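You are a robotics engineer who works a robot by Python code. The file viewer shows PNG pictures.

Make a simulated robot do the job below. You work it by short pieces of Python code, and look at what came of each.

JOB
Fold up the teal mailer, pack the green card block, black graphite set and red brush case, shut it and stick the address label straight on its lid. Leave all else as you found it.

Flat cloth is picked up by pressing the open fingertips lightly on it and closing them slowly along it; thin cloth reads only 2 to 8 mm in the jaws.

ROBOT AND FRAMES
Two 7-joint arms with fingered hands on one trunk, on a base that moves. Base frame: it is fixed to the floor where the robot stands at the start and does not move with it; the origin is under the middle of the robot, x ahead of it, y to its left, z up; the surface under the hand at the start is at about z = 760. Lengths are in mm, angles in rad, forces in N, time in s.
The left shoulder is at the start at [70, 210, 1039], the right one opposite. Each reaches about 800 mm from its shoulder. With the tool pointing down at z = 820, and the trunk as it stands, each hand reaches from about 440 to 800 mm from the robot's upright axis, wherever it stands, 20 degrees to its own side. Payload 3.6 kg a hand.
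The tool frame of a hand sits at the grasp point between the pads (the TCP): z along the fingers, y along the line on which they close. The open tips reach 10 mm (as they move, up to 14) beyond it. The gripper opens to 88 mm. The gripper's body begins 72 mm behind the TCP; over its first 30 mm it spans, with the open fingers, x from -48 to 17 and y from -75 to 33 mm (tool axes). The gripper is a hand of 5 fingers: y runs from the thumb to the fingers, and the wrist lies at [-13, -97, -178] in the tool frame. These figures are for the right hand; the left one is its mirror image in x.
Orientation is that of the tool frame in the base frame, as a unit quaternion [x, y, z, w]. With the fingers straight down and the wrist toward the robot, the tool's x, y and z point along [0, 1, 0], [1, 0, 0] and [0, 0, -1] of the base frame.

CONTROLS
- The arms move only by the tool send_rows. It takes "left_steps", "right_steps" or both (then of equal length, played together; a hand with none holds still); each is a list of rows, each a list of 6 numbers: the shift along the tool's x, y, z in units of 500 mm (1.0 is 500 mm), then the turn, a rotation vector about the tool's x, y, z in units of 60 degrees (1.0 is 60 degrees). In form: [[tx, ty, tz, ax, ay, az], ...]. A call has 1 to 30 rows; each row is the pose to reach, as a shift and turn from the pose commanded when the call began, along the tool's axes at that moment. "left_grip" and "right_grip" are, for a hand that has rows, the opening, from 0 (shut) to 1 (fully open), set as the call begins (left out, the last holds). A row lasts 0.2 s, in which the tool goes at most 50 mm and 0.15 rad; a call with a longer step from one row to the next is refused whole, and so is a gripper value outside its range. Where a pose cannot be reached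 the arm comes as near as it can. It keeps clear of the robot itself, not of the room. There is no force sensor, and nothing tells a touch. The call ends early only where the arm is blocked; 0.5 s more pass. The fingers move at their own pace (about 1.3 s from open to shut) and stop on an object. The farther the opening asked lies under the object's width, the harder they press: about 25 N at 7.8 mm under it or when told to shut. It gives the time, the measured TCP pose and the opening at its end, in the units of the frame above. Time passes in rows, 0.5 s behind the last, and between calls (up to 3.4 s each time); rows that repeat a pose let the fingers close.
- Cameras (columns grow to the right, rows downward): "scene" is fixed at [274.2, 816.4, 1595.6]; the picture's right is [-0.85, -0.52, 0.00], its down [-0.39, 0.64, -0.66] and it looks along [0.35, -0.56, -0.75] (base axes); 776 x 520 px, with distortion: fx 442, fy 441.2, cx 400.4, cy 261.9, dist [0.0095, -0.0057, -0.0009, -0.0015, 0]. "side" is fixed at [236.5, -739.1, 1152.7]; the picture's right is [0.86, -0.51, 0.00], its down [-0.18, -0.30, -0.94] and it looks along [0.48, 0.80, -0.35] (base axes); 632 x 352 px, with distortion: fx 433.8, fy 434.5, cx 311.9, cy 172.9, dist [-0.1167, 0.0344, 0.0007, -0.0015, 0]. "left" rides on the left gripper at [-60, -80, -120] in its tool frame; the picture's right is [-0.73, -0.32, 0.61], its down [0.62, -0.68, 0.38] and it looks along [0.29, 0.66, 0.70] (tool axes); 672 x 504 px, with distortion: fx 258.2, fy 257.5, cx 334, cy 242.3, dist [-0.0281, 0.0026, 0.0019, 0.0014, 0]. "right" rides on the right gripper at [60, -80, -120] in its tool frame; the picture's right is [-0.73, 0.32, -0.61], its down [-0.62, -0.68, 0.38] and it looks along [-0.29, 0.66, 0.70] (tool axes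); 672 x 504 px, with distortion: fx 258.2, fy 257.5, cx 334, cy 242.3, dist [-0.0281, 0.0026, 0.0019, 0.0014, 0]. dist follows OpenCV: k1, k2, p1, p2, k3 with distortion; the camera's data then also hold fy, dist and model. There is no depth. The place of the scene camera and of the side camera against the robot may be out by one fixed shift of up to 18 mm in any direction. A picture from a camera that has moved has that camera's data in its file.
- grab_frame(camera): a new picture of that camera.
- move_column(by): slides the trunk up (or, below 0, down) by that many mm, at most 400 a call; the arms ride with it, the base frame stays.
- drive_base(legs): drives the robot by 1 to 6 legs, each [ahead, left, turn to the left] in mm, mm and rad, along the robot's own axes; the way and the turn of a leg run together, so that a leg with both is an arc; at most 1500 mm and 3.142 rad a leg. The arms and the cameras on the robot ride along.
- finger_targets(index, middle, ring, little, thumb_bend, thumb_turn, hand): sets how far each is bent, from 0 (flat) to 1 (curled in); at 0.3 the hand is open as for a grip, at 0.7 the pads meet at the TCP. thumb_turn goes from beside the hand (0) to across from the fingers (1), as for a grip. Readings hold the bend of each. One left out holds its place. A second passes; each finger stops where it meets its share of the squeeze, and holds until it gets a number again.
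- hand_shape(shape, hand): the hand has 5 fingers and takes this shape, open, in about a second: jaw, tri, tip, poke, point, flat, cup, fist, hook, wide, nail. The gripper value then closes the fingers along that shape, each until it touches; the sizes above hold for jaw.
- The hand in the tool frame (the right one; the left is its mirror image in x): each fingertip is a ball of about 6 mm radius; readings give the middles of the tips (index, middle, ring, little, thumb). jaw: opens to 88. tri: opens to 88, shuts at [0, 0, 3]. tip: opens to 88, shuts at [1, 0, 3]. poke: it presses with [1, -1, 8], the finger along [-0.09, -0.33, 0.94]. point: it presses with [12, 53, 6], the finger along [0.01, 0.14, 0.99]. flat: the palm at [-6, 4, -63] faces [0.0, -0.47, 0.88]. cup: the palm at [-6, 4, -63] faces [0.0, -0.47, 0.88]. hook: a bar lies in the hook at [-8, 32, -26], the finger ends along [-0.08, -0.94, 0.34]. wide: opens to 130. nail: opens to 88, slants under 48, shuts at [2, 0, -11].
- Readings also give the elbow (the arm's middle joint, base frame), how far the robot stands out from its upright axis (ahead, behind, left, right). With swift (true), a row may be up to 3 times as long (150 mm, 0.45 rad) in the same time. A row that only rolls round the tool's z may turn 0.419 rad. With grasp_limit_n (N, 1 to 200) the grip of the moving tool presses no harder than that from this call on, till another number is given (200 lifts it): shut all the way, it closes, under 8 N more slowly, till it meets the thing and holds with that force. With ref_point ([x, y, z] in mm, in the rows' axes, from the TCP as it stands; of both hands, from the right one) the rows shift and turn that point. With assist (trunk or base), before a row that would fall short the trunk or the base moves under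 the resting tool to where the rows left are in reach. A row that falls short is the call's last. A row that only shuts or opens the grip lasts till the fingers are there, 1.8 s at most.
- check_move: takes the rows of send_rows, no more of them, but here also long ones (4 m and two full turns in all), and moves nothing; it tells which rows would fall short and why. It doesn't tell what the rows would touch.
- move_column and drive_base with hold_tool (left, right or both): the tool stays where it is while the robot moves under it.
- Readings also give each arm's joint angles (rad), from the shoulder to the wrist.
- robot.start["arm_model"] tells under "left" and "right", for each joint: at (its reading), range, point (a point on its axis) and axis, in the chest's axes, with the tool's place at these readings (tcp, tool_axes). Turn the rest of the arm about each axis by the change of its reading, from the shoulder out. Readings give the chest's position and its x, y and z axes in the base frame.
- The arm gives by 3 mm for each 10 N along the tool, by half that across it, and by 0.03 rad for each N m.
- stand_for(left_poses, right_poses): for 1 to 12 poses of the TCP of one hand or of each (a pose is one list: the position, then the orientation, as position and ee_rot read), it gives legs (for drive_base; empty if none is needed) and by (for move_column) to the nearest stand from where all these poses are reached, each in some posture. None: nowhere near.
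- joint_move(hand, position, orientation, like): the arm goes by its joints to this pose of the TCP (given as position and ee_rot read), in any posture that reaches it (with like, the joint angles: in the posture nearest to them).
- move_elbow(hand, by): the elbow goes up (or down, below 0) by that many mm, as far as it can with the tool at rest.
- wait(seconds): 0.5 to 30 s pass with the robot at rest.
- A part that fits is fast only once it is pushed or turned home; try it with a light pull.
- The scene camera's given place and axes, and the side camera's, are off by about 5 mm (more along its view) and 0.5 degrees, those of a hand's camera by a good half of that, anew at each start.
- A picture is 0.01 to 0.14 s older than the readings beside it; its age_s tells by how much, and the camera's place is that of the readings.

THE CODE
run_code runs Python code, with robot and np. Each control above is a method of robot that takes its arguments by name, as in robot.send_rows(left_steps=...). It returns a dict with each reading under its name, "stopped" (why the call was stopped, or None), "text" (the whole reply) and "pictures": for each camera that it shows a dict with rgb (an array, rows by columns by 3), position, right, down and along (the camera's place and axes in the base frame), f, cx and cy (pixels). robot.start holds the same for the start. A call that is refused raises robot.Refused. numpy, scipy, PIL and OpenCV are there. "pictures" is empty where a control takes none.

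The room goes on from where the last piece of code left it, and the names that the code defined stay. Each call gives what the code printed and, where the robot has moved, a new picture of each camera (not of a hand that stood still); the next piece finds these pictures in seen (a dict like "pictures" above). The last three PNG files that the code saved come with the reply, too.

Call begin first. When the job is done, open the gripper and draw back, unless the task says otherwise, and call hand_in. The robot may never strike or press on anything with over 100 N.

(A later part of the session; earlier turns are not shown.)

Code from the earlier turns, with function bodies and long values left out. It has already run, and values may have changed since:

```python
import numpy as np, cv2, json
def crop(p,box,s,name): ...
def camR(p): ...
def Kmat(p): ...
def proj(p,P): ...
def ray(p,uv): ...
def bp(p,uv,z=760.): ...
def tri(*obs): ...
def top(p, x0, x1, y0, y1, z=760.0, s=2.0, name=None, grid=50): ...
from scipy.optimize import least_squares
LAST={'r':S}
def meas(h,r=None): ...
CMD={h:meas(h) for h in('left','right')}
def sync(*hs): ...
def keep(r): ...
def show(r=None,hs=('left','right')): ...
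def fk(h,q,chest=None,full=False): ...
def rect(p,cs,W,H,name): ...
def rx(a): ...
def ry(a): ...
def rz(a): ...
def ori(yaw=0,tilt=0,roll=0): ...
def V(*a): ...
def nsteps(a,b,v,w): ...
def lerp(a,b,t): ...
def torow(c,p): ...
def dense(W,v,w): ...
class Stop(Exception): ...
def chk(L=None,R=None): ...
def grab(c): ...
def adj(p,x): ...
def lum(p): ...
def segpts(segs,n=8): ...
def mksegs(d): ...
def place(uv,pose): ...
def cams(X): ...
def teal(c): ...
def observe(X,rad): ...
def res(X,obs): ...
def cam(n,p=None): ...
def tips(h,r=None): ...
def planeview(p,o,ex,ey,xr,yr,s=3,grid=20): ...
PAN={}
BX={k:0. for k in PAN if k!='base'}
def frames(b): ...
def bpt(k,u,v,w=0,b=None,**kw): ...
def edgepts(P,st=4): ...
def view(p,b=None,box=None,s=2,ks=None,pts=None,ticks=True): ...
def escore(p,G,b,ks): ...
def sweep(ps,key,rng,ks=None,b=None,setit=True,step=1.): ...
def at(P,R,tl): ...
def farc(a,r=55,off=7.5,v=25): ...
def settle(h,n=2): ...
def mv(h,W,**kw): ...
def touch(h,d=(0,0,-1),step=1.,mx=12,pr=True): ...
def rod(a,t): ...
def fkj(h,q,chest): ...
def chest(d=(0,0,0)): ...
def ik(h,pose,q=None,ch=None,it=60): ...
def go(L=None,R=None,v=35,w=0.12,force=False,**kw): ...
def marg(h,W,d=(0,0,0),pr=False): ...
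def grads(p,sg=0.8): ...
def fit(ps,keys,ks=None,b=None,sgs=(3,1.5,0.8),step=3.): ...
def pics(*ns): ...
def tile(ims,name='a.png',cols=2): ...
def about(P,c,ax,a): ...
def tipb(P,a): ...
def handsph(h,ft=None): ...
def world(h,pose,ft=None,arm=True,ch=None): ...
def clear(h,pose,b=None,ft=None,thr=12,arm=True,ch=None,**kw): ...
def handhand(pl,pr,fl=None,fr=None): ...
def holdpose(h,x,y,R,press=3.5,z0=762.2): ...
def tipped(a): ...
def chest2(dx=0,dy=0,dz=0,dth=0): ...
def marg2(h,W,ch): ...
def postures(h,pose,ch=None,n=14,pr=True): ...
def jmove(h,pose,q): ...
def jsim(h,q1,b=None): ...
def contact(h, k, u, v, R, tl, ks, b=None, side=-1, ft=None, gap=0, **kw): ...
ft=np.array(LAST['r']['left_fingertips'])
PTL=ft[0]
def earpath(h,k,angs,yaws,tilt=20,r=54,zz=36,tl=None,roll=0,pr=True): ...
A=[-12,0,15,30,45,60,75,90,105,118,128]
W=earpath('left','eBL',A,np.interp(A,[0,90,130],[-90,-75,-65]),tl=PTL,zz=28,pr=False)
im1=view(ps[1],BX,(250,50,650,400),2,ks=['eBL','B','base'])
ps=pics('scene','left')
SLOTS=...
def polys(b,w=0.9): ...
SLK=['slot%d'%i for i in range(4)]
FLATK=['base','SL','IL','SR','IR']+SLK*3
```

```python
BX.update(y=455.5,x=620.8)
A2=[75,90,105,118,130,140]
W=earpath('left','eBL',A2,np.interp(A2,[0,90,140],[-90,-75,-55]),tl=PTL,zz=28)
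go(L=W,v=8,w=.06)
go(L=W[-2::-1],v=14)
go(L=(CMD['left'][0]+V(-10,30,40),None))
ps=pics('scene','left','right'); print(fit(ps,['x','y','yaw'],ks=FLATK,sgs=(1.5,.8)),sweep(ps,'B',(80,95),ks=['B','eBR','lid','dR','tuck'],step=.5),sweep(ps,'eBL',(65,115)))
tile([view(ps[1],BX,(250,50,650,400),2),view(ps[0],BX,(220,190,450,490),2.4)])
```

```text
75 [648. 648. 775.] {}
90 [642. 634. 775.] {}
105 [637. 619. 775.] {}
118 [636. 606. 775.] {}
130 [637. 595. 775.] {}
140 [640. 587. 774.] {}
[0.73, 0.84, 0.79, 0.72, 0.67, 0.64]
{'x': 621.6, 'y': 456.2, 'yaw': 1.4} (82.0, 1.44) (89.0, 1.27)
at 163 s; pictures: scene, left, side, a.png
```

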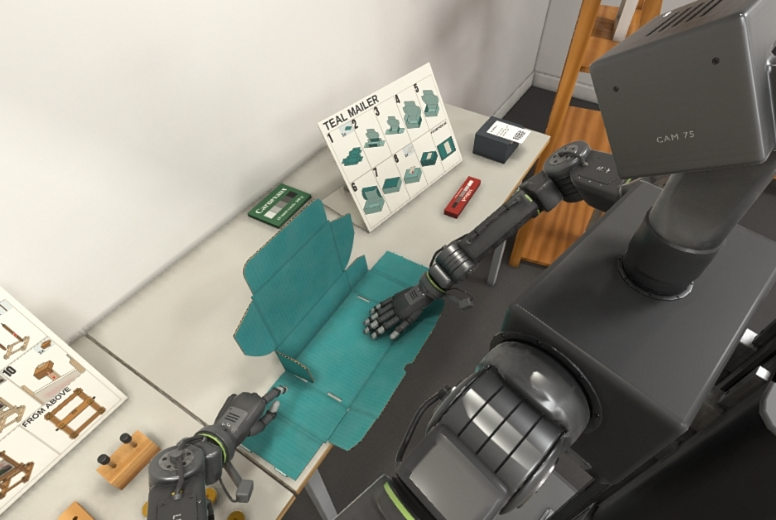

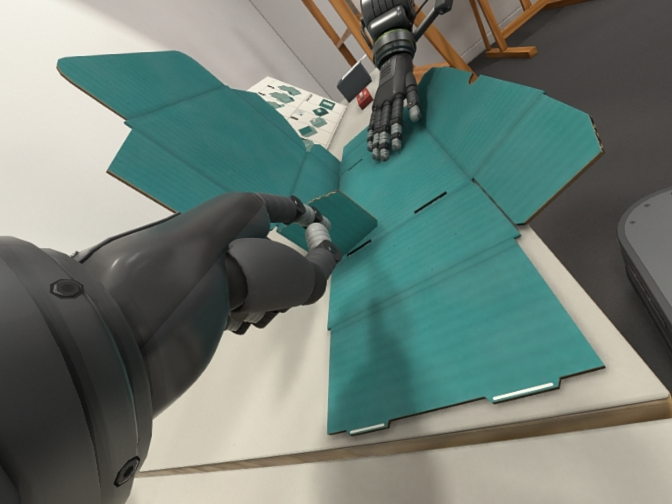

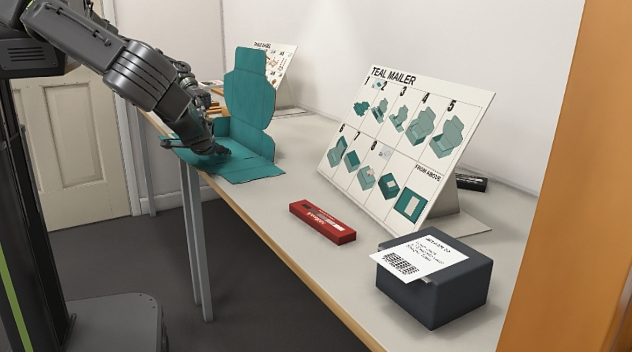

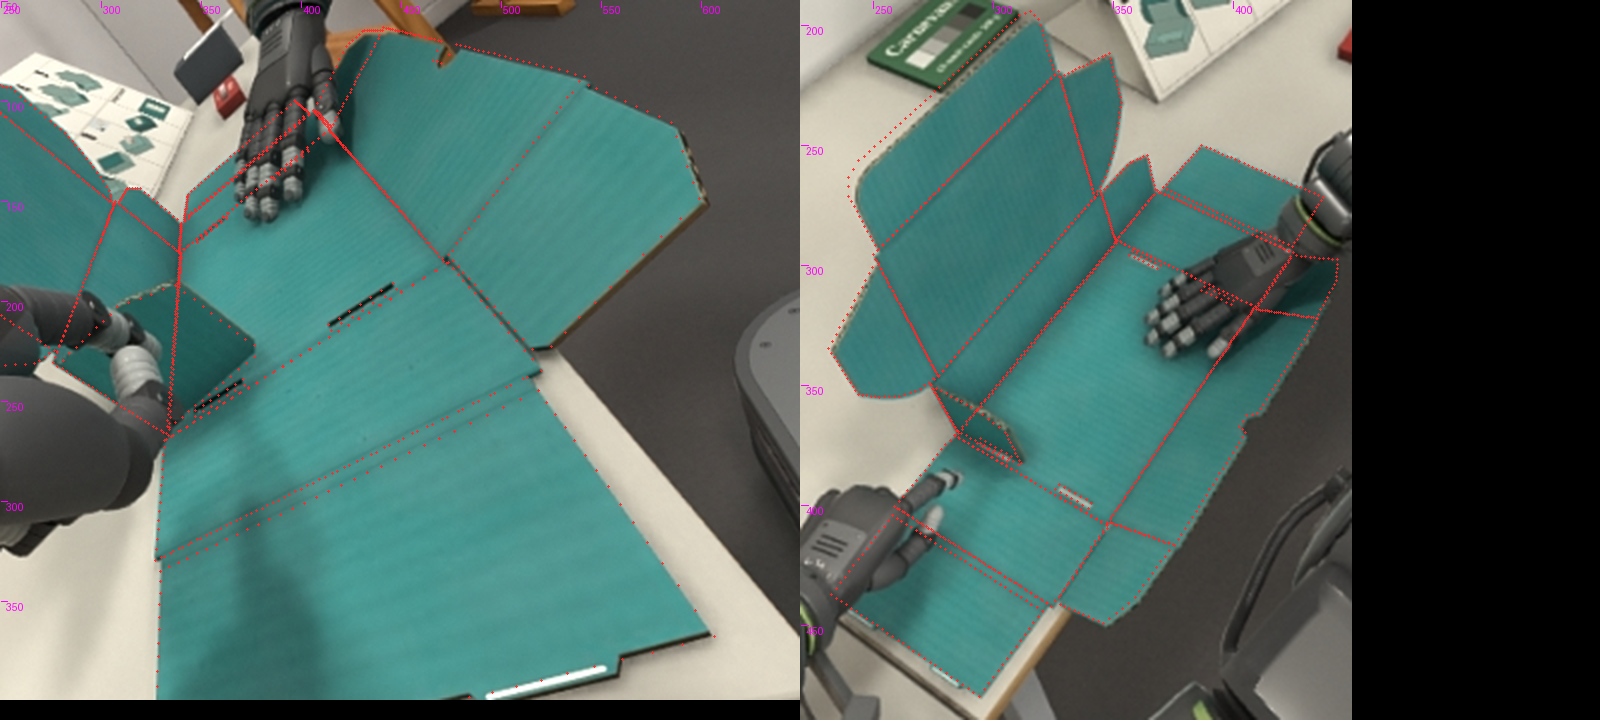

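```python
r=keep(robot.wait(seconds=15))
ps=pics('scene','left','right'); print(sweep(ps,'B',(70,95),ks=['B','eBR','lid','dR'],step=.5),sweep(ps,'eBL',(65,115)),sweep(ps,'F',(10,40),ks=['F','eFL','eFR'],step=.5),sweep(ps,'tuck',(-10,20)))
```

```text
(82.0, 1.31) (89.0, 1.25) (22.5, 1.45) (-1.0, 1.25)
at 178 s; pictures: scene, side
```

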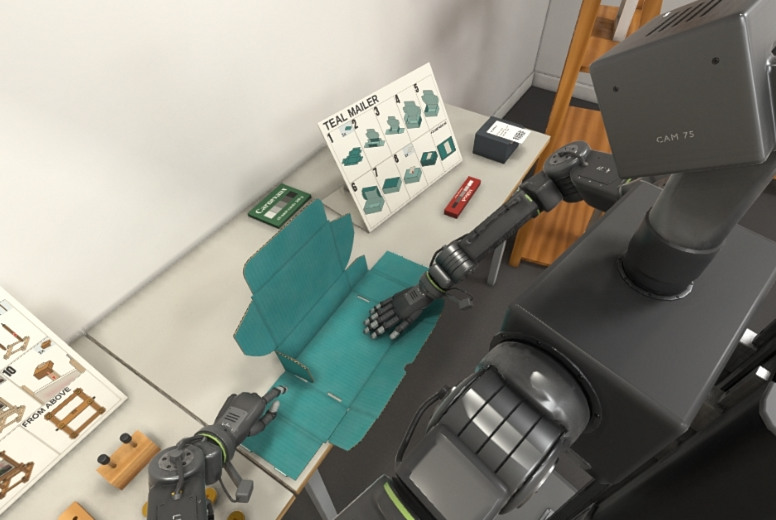

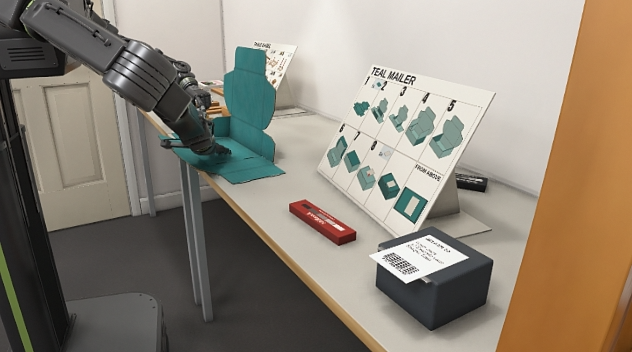

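```python
BX.update(F=23,tuck=0,lid=0)
go(R=(CMD['right'][0]+V(0,0,14),None),v=5)
go(R=[(CMD['right'][0]+V(0,-10,90),None)],L=(V(600,640,900),ori(-65,10)))
r=keep(robot.hand_shape(shape='point',hand='right')); r=keep(robot.hand_shape(shape='jaw',hand='left'))
go(L=[CMD['left']]*3,R=[CMD['right']]*3,lg=0.55,rg=1)
PTR=np.array(LAST['r']['right_fingertips'])[0]; print(PTR)
c=bpt('base',5,20); HL=holdpose('left',c[0],c[1],ori(-70,0))
print(clear('left',HL,thr=25,F=130))
A=[-12,0,15,30,45,60,75,90,105,118,130,142]
W=earpath('right','eBR',A,np.interp(A,[0,90,140],[90,75,55]),tl=PTR,zz=22)
Rr=ori(35,20); WF=[at(bpt('F',-77.5-55,-35,-7.5,F=a),Rr,PTR) for a in(15,60,90,130)]
for d in((0,0,0,14),(0,-20,0,22),(-40,-20,0,22),(-20,-20,0,28)):
    ch=chest2(*d); print(d,marg2('left',[HL],ch),marg2('right',W[::3],ch),marg2('right',WF,ch))
```

```text
[11.9 53.3 -0.1]
{'index:base': -4, 'thumb:base': -2, 'index:table': -2, 'middle:base': -1, 'thumb:table': 0, 'ring:base': 1, 'middle:table': 1, 'ring:table': 4, 'thumb:F': 7}
-12 [737. 239. 763.] {'thumb:eBR': 7}
0 [726. 236. 764.] {'thumb:eBR': 8}
15 [710. 235. 766.] {}
30 [694. 238. 768.] {}
45 [680. 244. 770.] {}
60 [667. 254. 771.] {}
75 [658. 266. 772.] {}
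90 [651. 280. 773.] {}
105 [646. 294. 773.] {}
118 [644. 307. 772.] {}
130 [644. 319. 771.] {}
142 [648. 329. 770.] {}
[-1.0, -1.0, -1.0, -1.0, 0.25, 0.42, 0.54, 0.65, 0.83, 0.86, 0.83, 0.77]
(0, 0, 0, 14) [0.29] [-1.0, 0.34, 0.69, 0.83] [0.3, 0.2, 0.21, 0.32]
(0, -20, 0, 22) [0.34] [0.15, 0.47, 0.79, 0.82] [0.27, 0.16, 0.16, 0.26]
(-40, -20, 0, 22) [0.43] [-1.0, 0.32, 0.69, 0.87] [0.32, 0.23, 0.24, 0.35]
(-20, -20, 0, 28) [0.43] [0.1, 0.44, 0.77, 0.83] [0.27, 0.16, 0.16, 0.26]
at 185 s; pictures: scene, right, left, side
```

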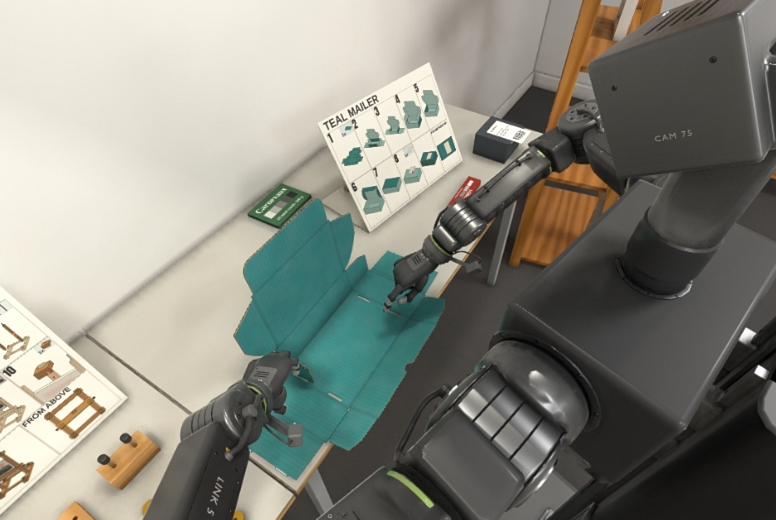

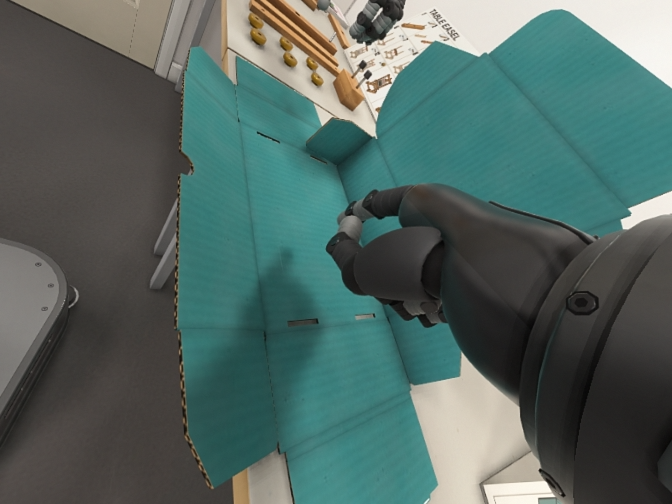

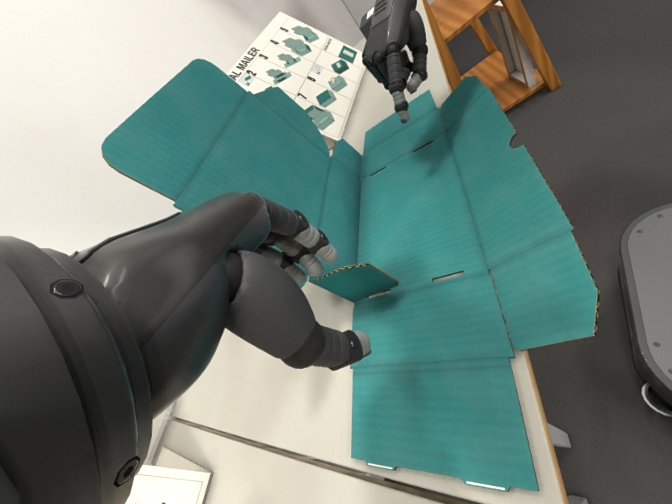

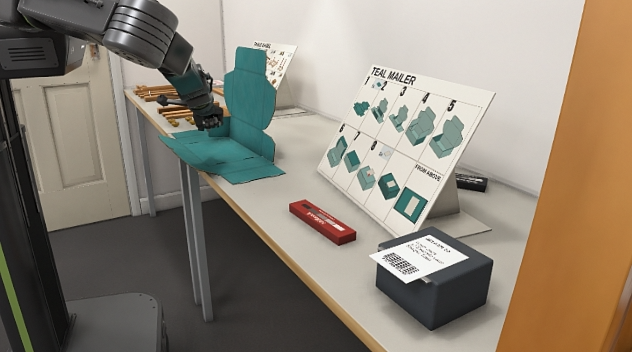

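```python
def drive(dx,dy,dth,hold='both'):
    th=LAST['r']['robot x, y, heading'][2]; a=np.radians(dth)
    d=rz(-np.degrees(th+a/2)).apply([dx,dy,0]); k=1 if abs(a)<1e-3 else (a/2)/np.sin(a/2)
    kw={'hold_tool':hold} if hold else {}
    r=keep(robot.drive_base(legs=[[float(d[0]*k),float(d[1]*k),float(a)]],**kw)); old=dict(CMD); sync()
    print('drive',r['robot x, y, heading'],r['stopped'],{h:(CMD[h][0]-old[h][0]).round() for h in CMD})
go(L=(V(600,560,900),ori(-70,5)))
drive(5,-25,26)
ps=pics('scene','left','right'); print(fit(ps,['x','y','yaw'],ks=FLATK,sgs=(1.5,.8)),sweep(ps,'B',(70,95),ks=['B','eBR','lid','dR'],step=.5))
c=bpt('base',12,20); HL=holdpose('left',c[0],c[1],ori(-72,0))
go(L=[(HL[0]+V(0,0,120),HL[1]),(HL[0]+V(0,0,10),HL[1])]); go(L=HL,v=4,quiet=False); print(tips('left')[:,2].round(1))
W=earpath('right','eBR',A,np.interp(A,[0,90,140],[84,72,55]),tl=PTR,zz=22)
```

```text
drive [162.9, 440.0, 0.221] None {'left': array([0., 3., 1.]), 'right': array([1., 6., 3.])}
{'x': 620.0, 'y': 456.7, 'yaw': 1.5} (82.5, 1.25)
left [630.4 479.3 773.2] err [-1.   2.3  3.8] [-0.1  0.1 -0.1] w 48.2 q [ 0.72  0.25 -1.09  1.42 -2.05  1.05  2.53] elb [380. 757. 964.]
t 194.0 stopped None base [162.9, 440.0, 0.221] chest [166.9, 441.6, 1185.4]
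[768.6 770.7 773.6 784.1 770.2]
-12 [731. 239. 763.] {'thumb:eBR': 7}
0 [720. 236. 764.] {'thumb:eBR': 7}
15 [704. 235. 766.] {'thumb:eBR': 10}
30 [688. 238. 768.] {}
45 [674. 245. 769.] {}
60 [662. 255. 771.] {}
75 [653. 267. 772.] {}
90 [647. 281. 772.] {}
105 [642. 295. 772.] {}
118 [641. 308. 772.] {}
130 [642. 320. 771.] {}
142 [646. 330. 770.] {}
[0.43, 0.46, 0.54, 0.63, 0.72, 0.81, 0.9, 0.88, 0.79, 0.73, 0.69, 0.67]
at 194 s; pictures: scene, right, left, side
```

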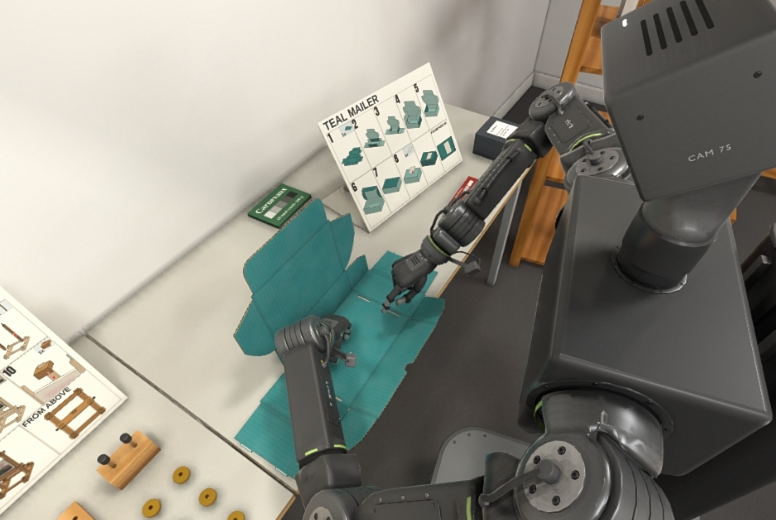

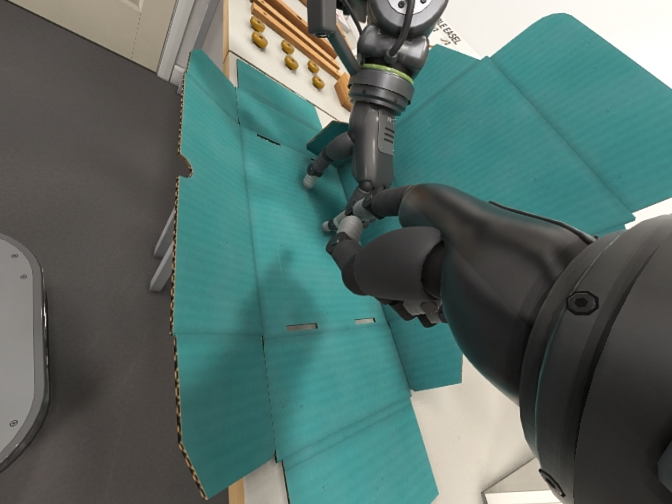

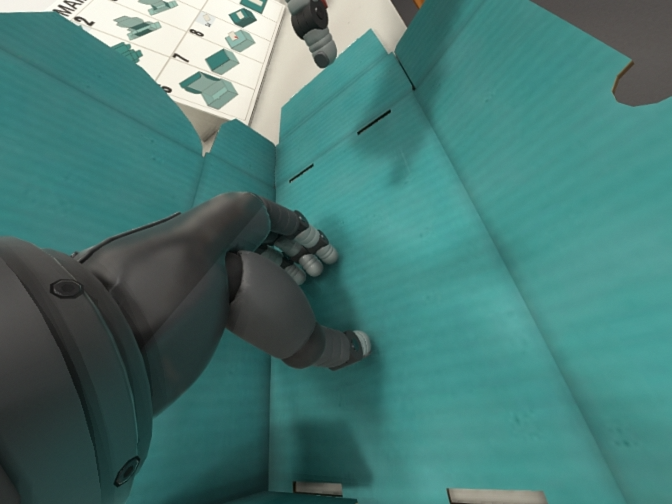

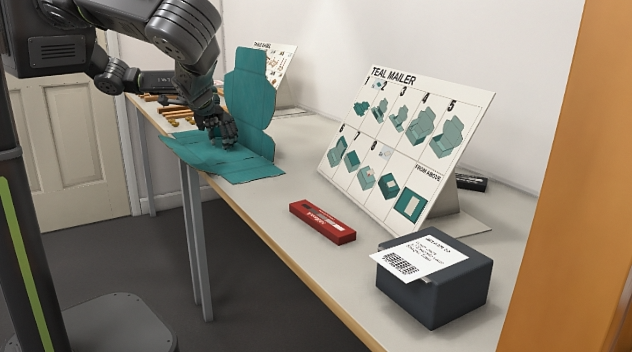

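```python
BX['B']=86
W=earpath('right','eBR',A,np.interp(A,[0,90,140],[84,72,55]),tl=PTR,zz=22,pr=False)
W0=(W[0][0]+V(4,0,0),W[0][1])
pre=(W0[0]+V(0,-42,15),W0[1]); print(clear('right',pre,thr=40))
go(R=[(V(620,215,830),ori(70,20)),pre,W0],v=25)
go(R=W[1:],v=8,w=.06,quiet=False)
go(R=W[-2:5:-1],v=14)
go(R=(CMD['right'][0]+V(-10,-30,40),None))
ps=pics('scene','left','right'); print(fit(ps,['x','y','yaw'],ks=FLATK,sgs=(1.5,.8)),sweep(ps,'B',(75,95),ks=['B','lid','dR'],step=.5),sweep(ps,'eBR',(65,115)))
tile([view(ps[2],BX,(20,50,420,400),2),view(ps[0],BX,(220,190,450,490),2.4)])
```

```text
{'index:eBR': 22, 'palm:CARD': 31, 'index:table': 31, 'little:CARD': 32, 'wrist:CARD': 35, 'flange:CARD': 35, 'index:IR': 37, 'index:SR': 38, 'index:TR': 38}
right [644.4 328.3 768.2] err [ 0.  -1.4  0.3] [ 0.  -0.1 -0. ] w 0.0 q [ 0.26  1.12 -0.95  1.86  1.08 -0.16 -0.19] elb [ 393.    6. 1037.]
t 205.0 stopped None base [162.9, 439.9, 0.221] chest [166.6, 441.0, 1183.3]
{'x': 622.4, 'y': 455.9, 'yaw': 1.5} (79.0, 1.28) (98.0, 1.6)
at 208 s; pictures: scene, right, side, a.png
```

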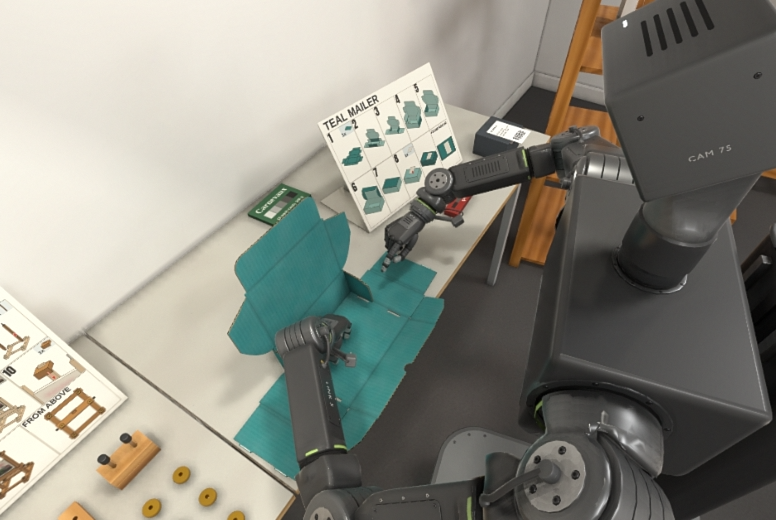

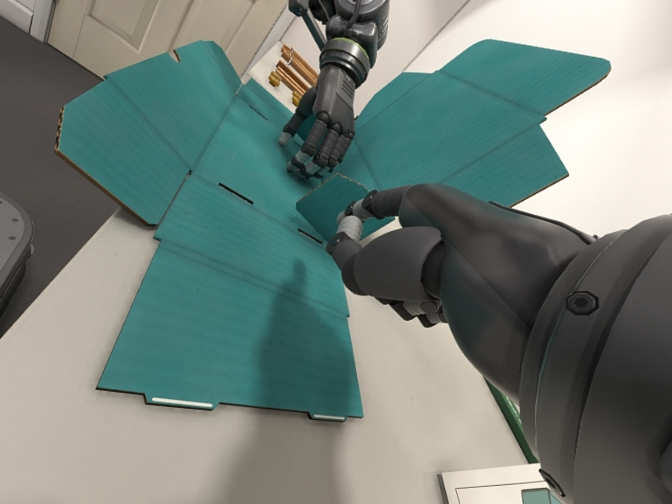

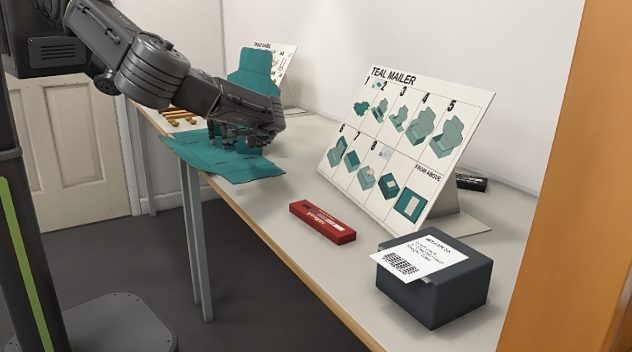

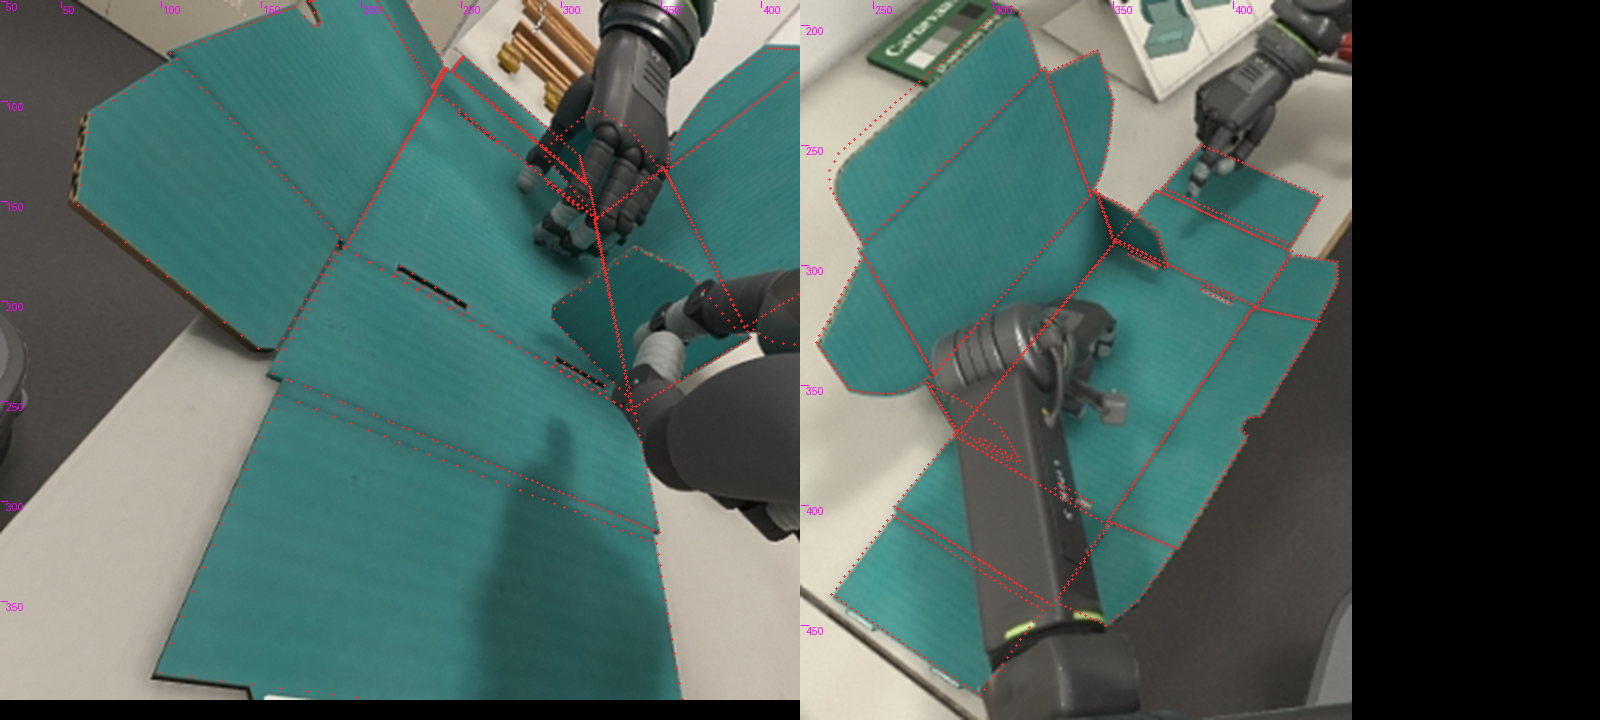

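```python
def fpath(angs,yaw,tilts,v=-30,r=56): return [at(bpt('F',-77.5-r,v,-7.2,F=a),ori(yaw,t),PTR) for a,t in zip(angs,tilts)]
AF=[5,20,40,60,80,100,120,135]; TF=np.interp(AF,[20,90,135],[45,30,20])
for yaw in(30,50):
    WF=fpath(AF,yaw,TF)
    print([{k:x for k,x in clear('right',p,F=max(a,23),thr=8,arm=False).items()} for a,p in zip(AF,WF)][::2])
    for d in((0,0,0,0),(-60,0,0,-12),(-100,0,0,-12),(-60,0,0,-22),(-60,0,40,-12)):
        ch=chest2(*d); print(yaw,d,marg2('left',[HL],ch),marg2('right',WF[::2],ch))
```

```text
[{}, {'index:F': 1}, {'index:F': 0}, {'index:F': 0}]
30 (0, 0, 0, 0) [0.41] [0.28, 0.28, 0.26, 0.21]
30 (-60, 0, 0, -12) [0.46] [0.46, 0.57, 0.42, 0.12]
30 (-100, 0, 0, -12) [0.58] [0.48, 0.63, 0.38, 0.08]
30 (-60, 0, 0, -22) [0.39] [0.52, 0.64, 0.37, 0.07]
30 (-60, 0, 40, -12) [0.58] [0.38, 0.56, 0.55, 0.21]
[{'palm:F': 1, 'little:F': 1, 'little:eFR': 1, 'palm:eFR': 2, 'ring:F': 3, 'ring:eFR': 8}, {'little:F': -8, 'ring:F': -3, 'index:F': -1, 'little:eFR': -1, 'palm:F': 1, 'palm:eFR': 3, 'middle:F': 5}, {'index:F': 0, 'little:F': 0, 'ring:F': 4}, {'index:F': 0}]
50 (0, 0, 0, 0) [0.41] [0.45, 0.42, 0.32, 0.29]
50 (-60, 0, 0, -12) [0.46] [0.75, 0.65, 0.53, 0.35]
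50 (-100, 0, 0, -12) [0.58] [0.75, 0.75, 0.64, 0.4]
50 (-60, 0, 0, -22) [0.39] [0.76, 0.74, 0.63, 0.37]
50 (-60, 0, 40, -12) [0.58] [0.66, 0.82, 0.67, 0.46]
at 208 s; pictures: none, as the robot has not moved
```

```python
go(L=(HL[0]+V(0,0,12),HL[1]),R=(V(540,240,850),ori(55,25)))
drive(-80,0,-12)
go(L=(HL[0]+V(0,0,10),HL[1])); go(L=HL,v=4,quiet=False)
AF=[5,20,35,50,65,80,95,110,122,132]; TF=np.interp(AF,[20,90,135],[45,32,20]); YF=np.interp(AF,[20,90,135],[30,35,45])
WF=[at(bpt('F',-77.5-56,-30,-7.2,F=a),ori(y,t),PTR) for a,t,y in zip(AF,TF,YF)]
print([{k:x for k,x in clear('right',p,F=max(a,23),thr=6,arm=False).items() if k!='index:F'} for a,p in zip(AF,WF)],handhand(meas('left'),WF[-1]))
go(R=[(WF[0][0]+V(-50,-60,90),WF[0][1]),(WF[0][0]+V(-40,-10,5),WF[0][1]),WF[0]],v=30)
go(R=WF[1:],v=8,w=.06,quiet=False)
ps=pics('scene','left','right'); print(sweep(ps,'F',(110,140),ks=['F','eFL','eFR']))
go(R=WF[-2:3:-1],v=14)
ps=pics('scene','left','right'); print(fit(ps,['x','y','yaw'],ks=FLATK,sgs=(1.5,.8)),sweep(ps,'F',(70,110),ks=['F','eFL','eFR'],step=.5))
tile([view(ps[2],BX,(0,0,420,400),2),view(ps[0],BX,(220,190,450,490),2.4)])
```

```text
drive [85.0, 442.3, 0.012] None {'left': array([-2.,  5., -1.]), 'right': array([-1.,  2., -2.])}
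left [631.2 475.2 772.4] err [-0.2 -1.8  3. ] [-0.   0.1 -0.2] w 47.6 q [ 0.77  0.33 -0.96  1.22 -1.94  1.02  2.41] elb [369. 736. 980.]
t 214.8 stopped None base [85.0, 442.2, 0.012] chest [85.3, 440.5, 1183.7]
[{}, {}, {}, {}, {}, {}, {}, {}, {}, {}] (46, 'index', 'index')
right [547.6 382.1 789.7] err [-2.9  0.7  0.7] [ 0.4 -0.4  0.4] w 0.0 q [ 1.07  0.83 -1.86  1.91  2.85  0.46 -1.63] elb [ 356.   28. 1067.]
t 222.8 stopped None base [85.0, 442.3, 0.012] chest [85.7, 442.5, 1184.1]
(114.0, 1.09)
{'x': 635.0, 'y': 455.5, 'yaw': 8.1} (75.5, 1.34)
at 225 s; pictures: scene, right, left, side, a.png
```

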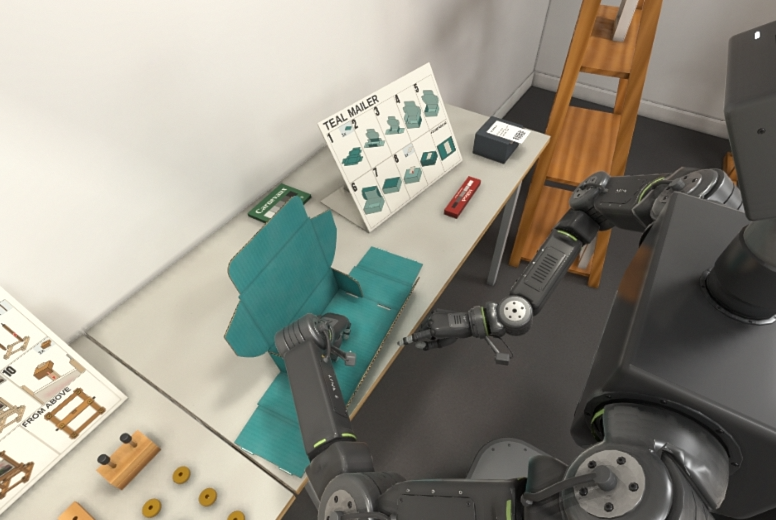

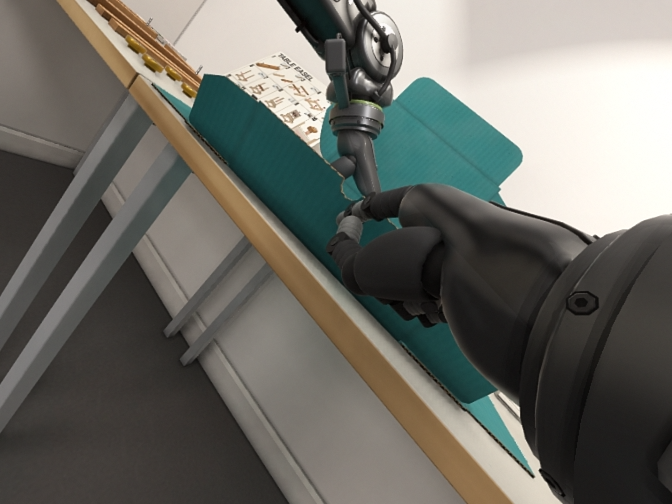

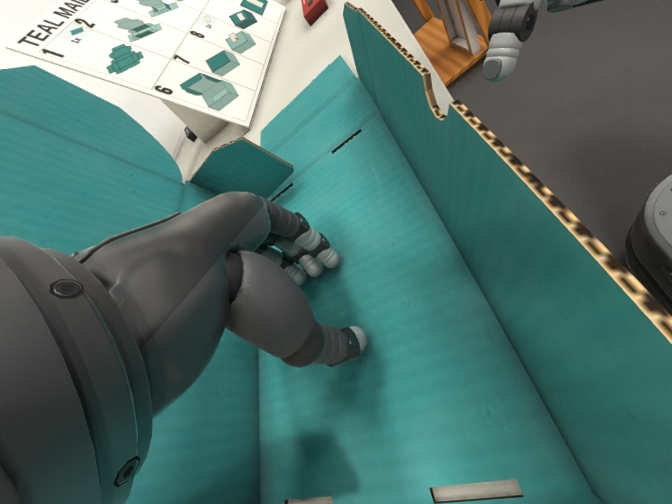

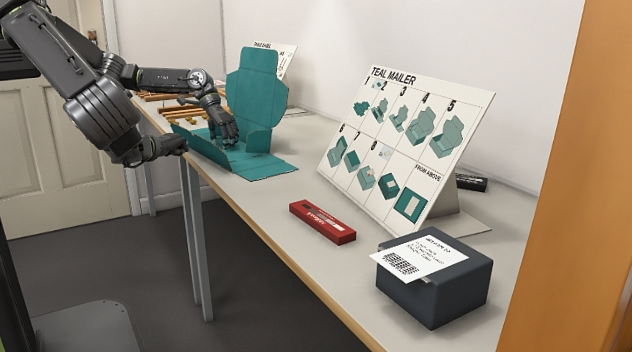

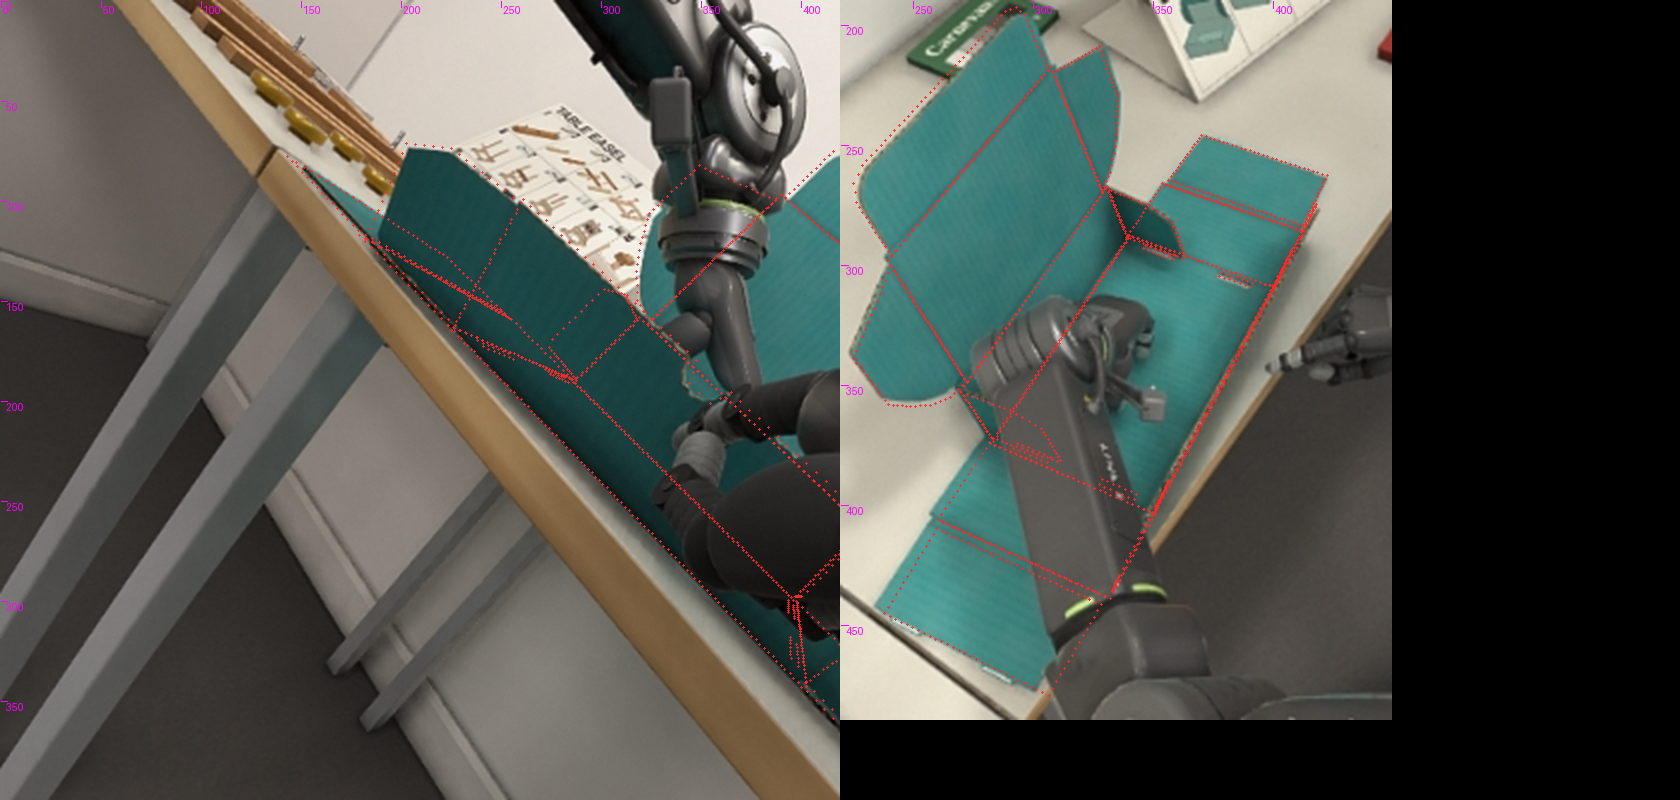

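```python
BX.update(x=638,yaw=6.5)
print(fit(ps[:2],['x','y','yaw'],ks=FLATK+['B','eBR','lid','dL','dR'],sgs=(3,1.5,.8)),sweep(ps,'F',(60,110),ks=['F','eFL','eFR'],step=.5))
tile([view(ps[1],BX,(170,0,672,504),1.6),view(ps[0],BX,(220,190,450,490),2.4)])
T=frames(BX)['base']; print(((tips('left')-T[1])@T[0]).round(1))
```

```text
{'x': 640.3, 'y': 455.3, 'yaw': 6.7} (72.0, 1.42)
[[-5.  -4.3  8.9]
 [ 9.  -5.6  9.2]
 [22.7 -3.7 11.8]
 [36.7 -1.8 22.3]
 [-9.8 50.4  9.4]]
at 225 s; pictures: a.png
```

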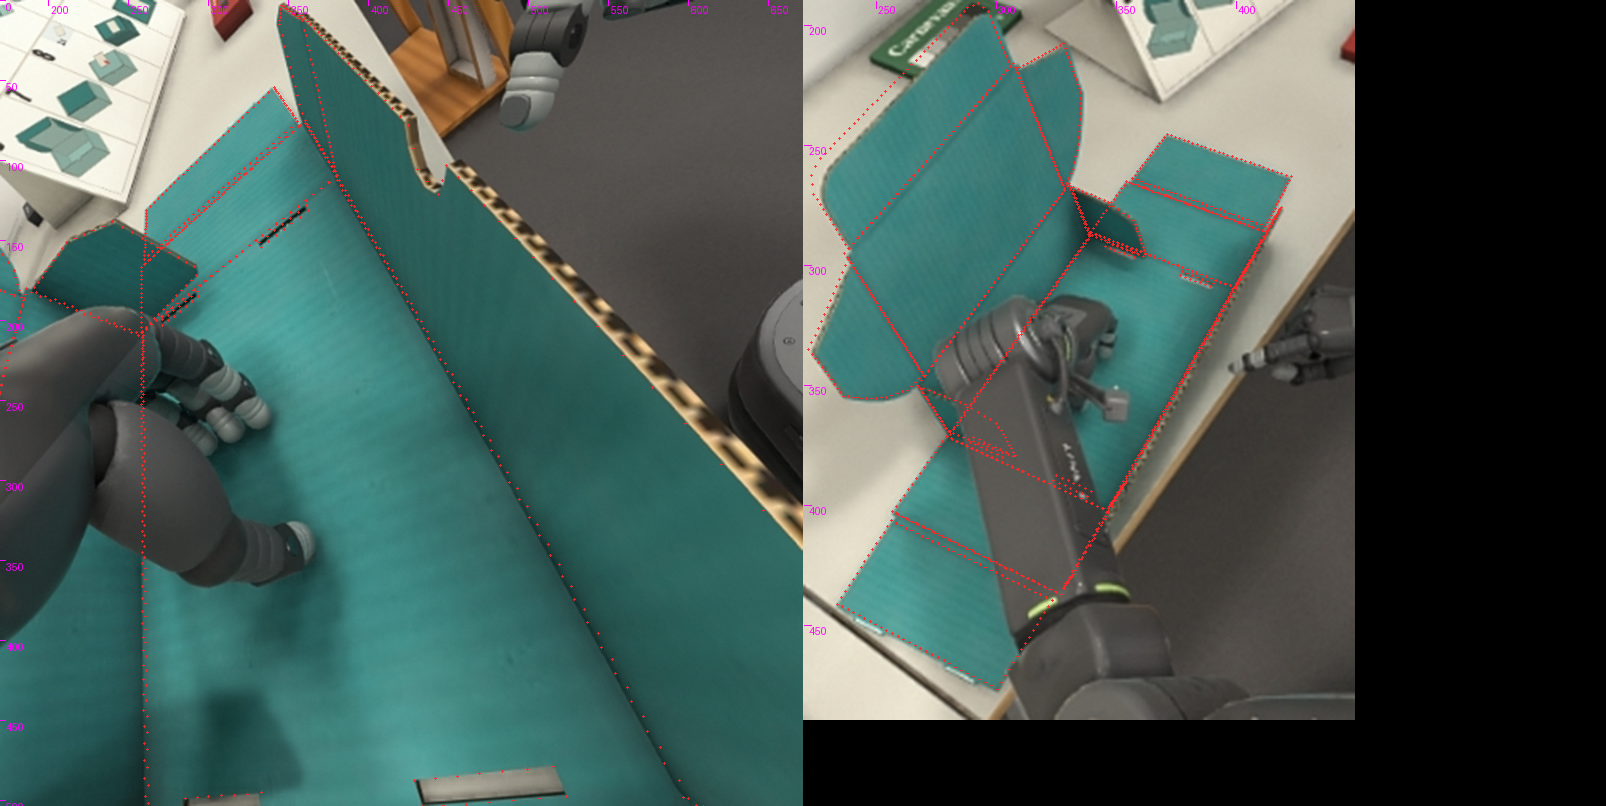

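```python
c=bpt('base',18,15); HL=holdpose('left',c[0],c[1],ori(-68,0),press=0)
go(L=[(CMD['left'][0]+V(0,0,14),None),(HL[0]+V(0,0,10),HL[1]),(HL[0]+V(0,0,2),HL[1])],v=10)
touch('left',mx=9,step=3)
AF=[65,80,95,110,122,131]; TF=np.interp(AF,[20,90,135],[45,32,20]); YF=np.interp(AF,[20,90,135],[30,35,45])
WF=[at(bpt('F',-77.5-54,16,-7.2,F=a),ori(y,t),PTR) for a,t,y in zip(AF,TF,YF)]
print(handhand(meas('left'),WF[-1]),{k:x for k,x in clear('left',meas('left'),F=131,thr=20).items() if 'base' not in k and 'table' not in k})
go(R=[(WF[0][0]+V(-10,0,0),WF[0][1])])
go(R=WF,v=6,w=.06,quiet=False)
ps=pics('scene','left'); print(fit(ps,['x','y','yaw'],ks=FLATK,sgs=(2,.8)),sweep(ps,'F',(110,140),ks=['F','eFL','eFR']))
im1=view(ps[1],BX,(170,0,672,504),1.6)
go(R=WF[-2::-1],v=14)
ps=pics('scene','left','right'); print(fit(ps[:2],['x','y','yaw'],ks=FLATK,sgs=(1.5,.8)),sweep(ps,'F',(70,110),ks=['F','eFL','eFR'],step=.5))
tile([im1,view(ps[1],BX,(170,0,672,504),1.6)])
```

```text
[656.4 472.3 769.6] [-0.4 -2.2  2.3] [0.48, 0.49, 0.48, 0.49, 0.48, 1.0] [767.9 769.5 772.4 782.9 770.1]
[656.4 472.3 766.6] [-0.3 -2.6  5.1] [0.48, 0.49, 0.48, 0.49, 0.48, 1.0] [768.7 769.4 772.3 782.9 769.9]
[656.4 472.3 763.6] [-0.3 -2.5  9.5] [0.49, 0.5, 0.48, 0.49, 0.49, 1.0] [770.1 769.7 773.7 784.3 771.3]
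(40, 'thumb', 'index') {'little:B': 15}
right [562.8 421.6 787.9] err [-1.  -0.9  0.1] [ 0.1 -0.1  0.4] w 0.0 q [ 1.17  0.67 -1.98  1.83  2.84  0.52 -1.5 ] elb [ 393.   68. 1074.]
t 234.4 stopped None base [85.0, 442.2, 0.012] chest [83.8, 440.2, 1186.5]
{'x': 639.5, 'y': 457.8, 'yaw': 6.8} (130.0, 1.23)
{'x': 638.5, 'y': 459.2, 'yaw': 6.8} (73.5, 1.19)
at 237 s; pictures: scene, right, left, side, a.png
```

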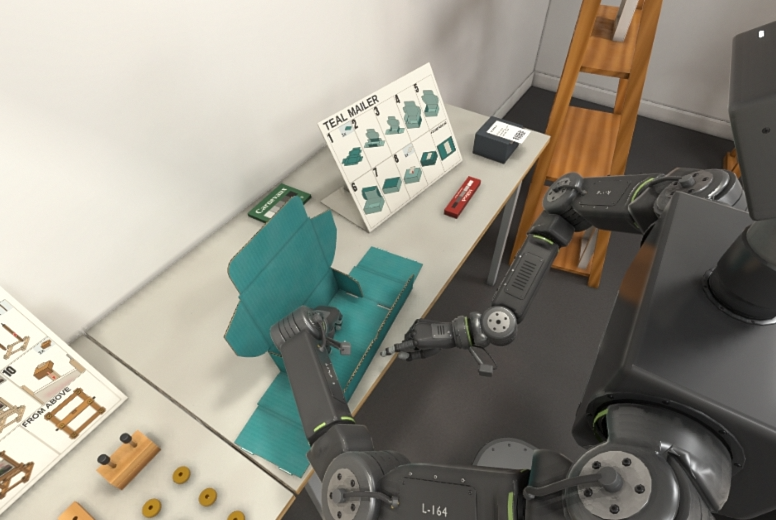

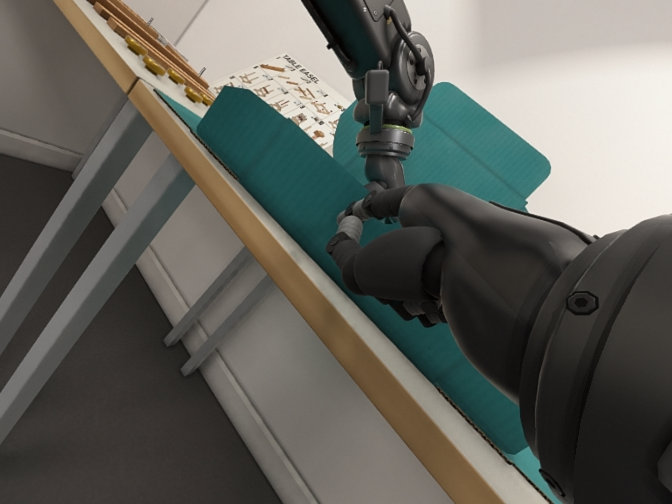

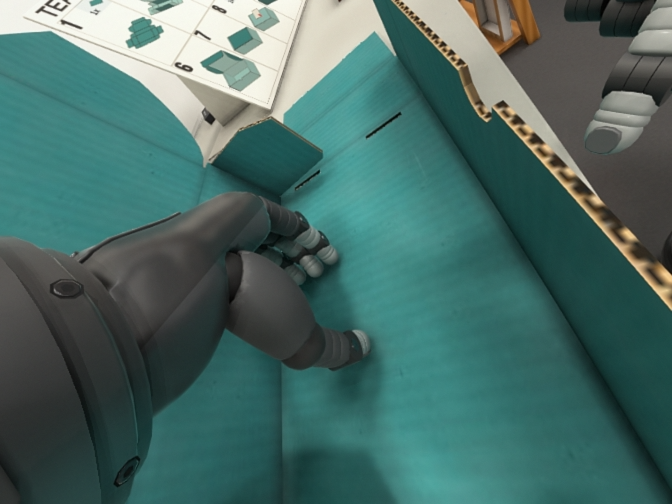

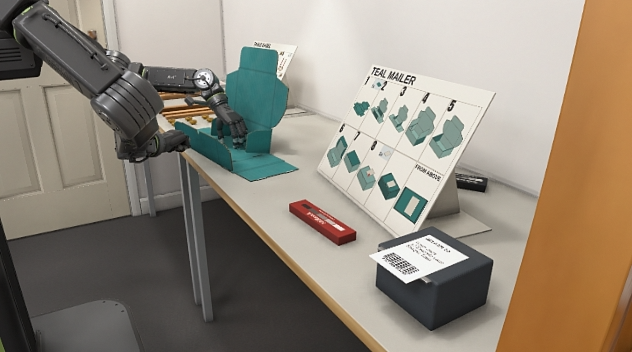

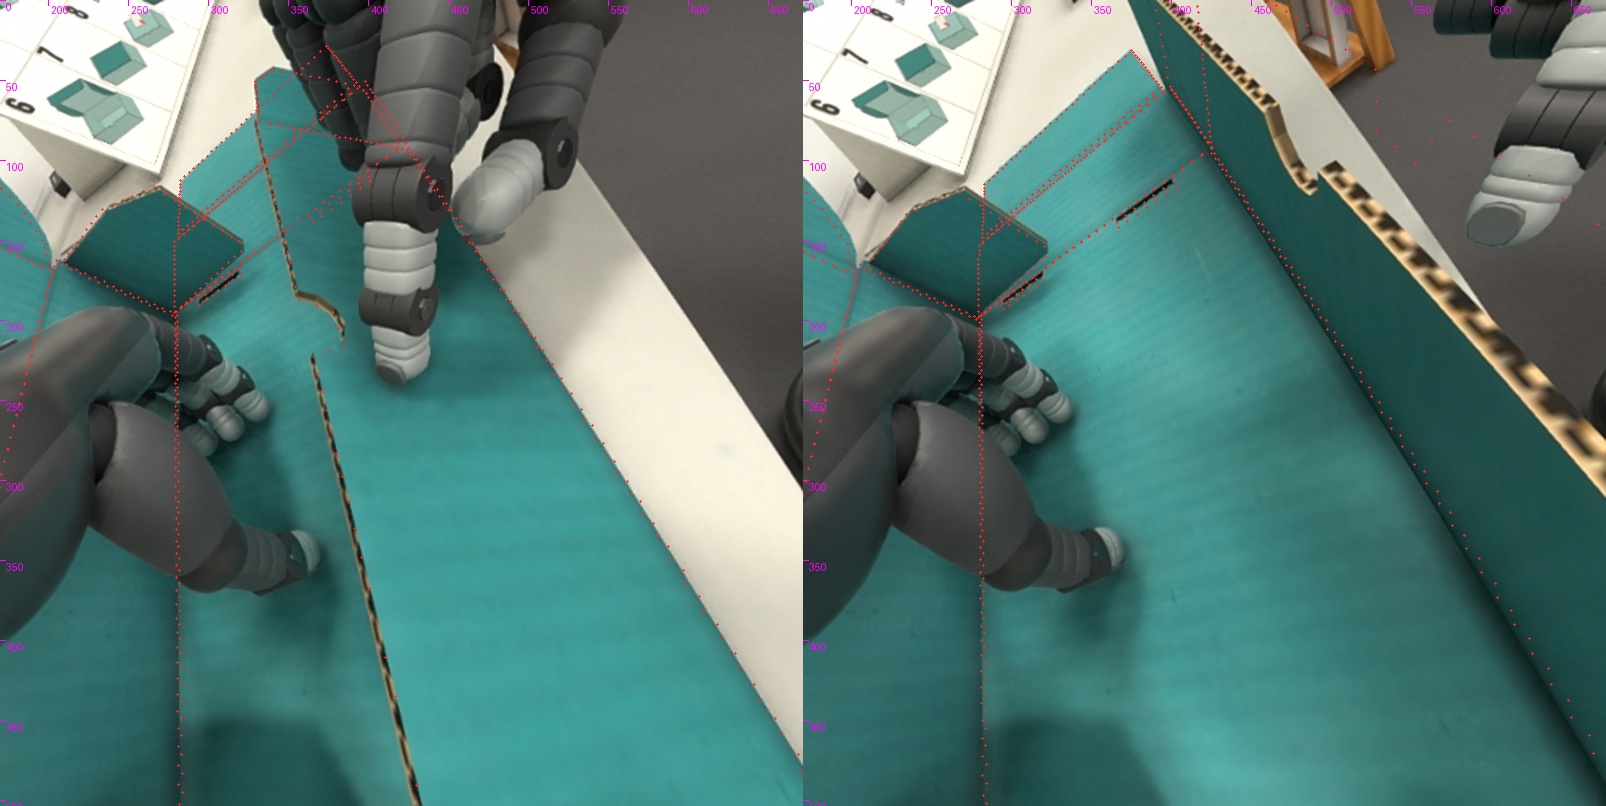

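```python
def pick(obs,keys,b=None):
    b=b or BX
    f=lambda x:np.concatenate([proj(p,bpt(k,u,v,0,b={**b,**dict(zip(keys,x))}))-np.array(uv) for p,k,u,v,uv in obs])
    r=least_squares(f,[b[k] for k in keys]); b.update(dict(zip(keys,map(float,r.x)))); return {k:round(b[k],1) for k in keys},r.fun.round(1)
BX['F']=90
print(pick([(ps[1],'F',-150.2,10,(499,103)),(ps[1],'F',-150.2,-10,(464,66))],['F']))
print(fit(ps,['F'],ks=['F','eFL','eFR'],sgs=(1.5,.8)))
tile([view(ps[2],BX,(100,50,600,480),1.6),view(ps[0],BX,(220,190,450,490),2.4)])
```

```text
({'F': 86.8}, array([3.1, 5.3, 4.9, 7.9]))
{'F': 85.0}
at 237 s; pictures: a.png
```

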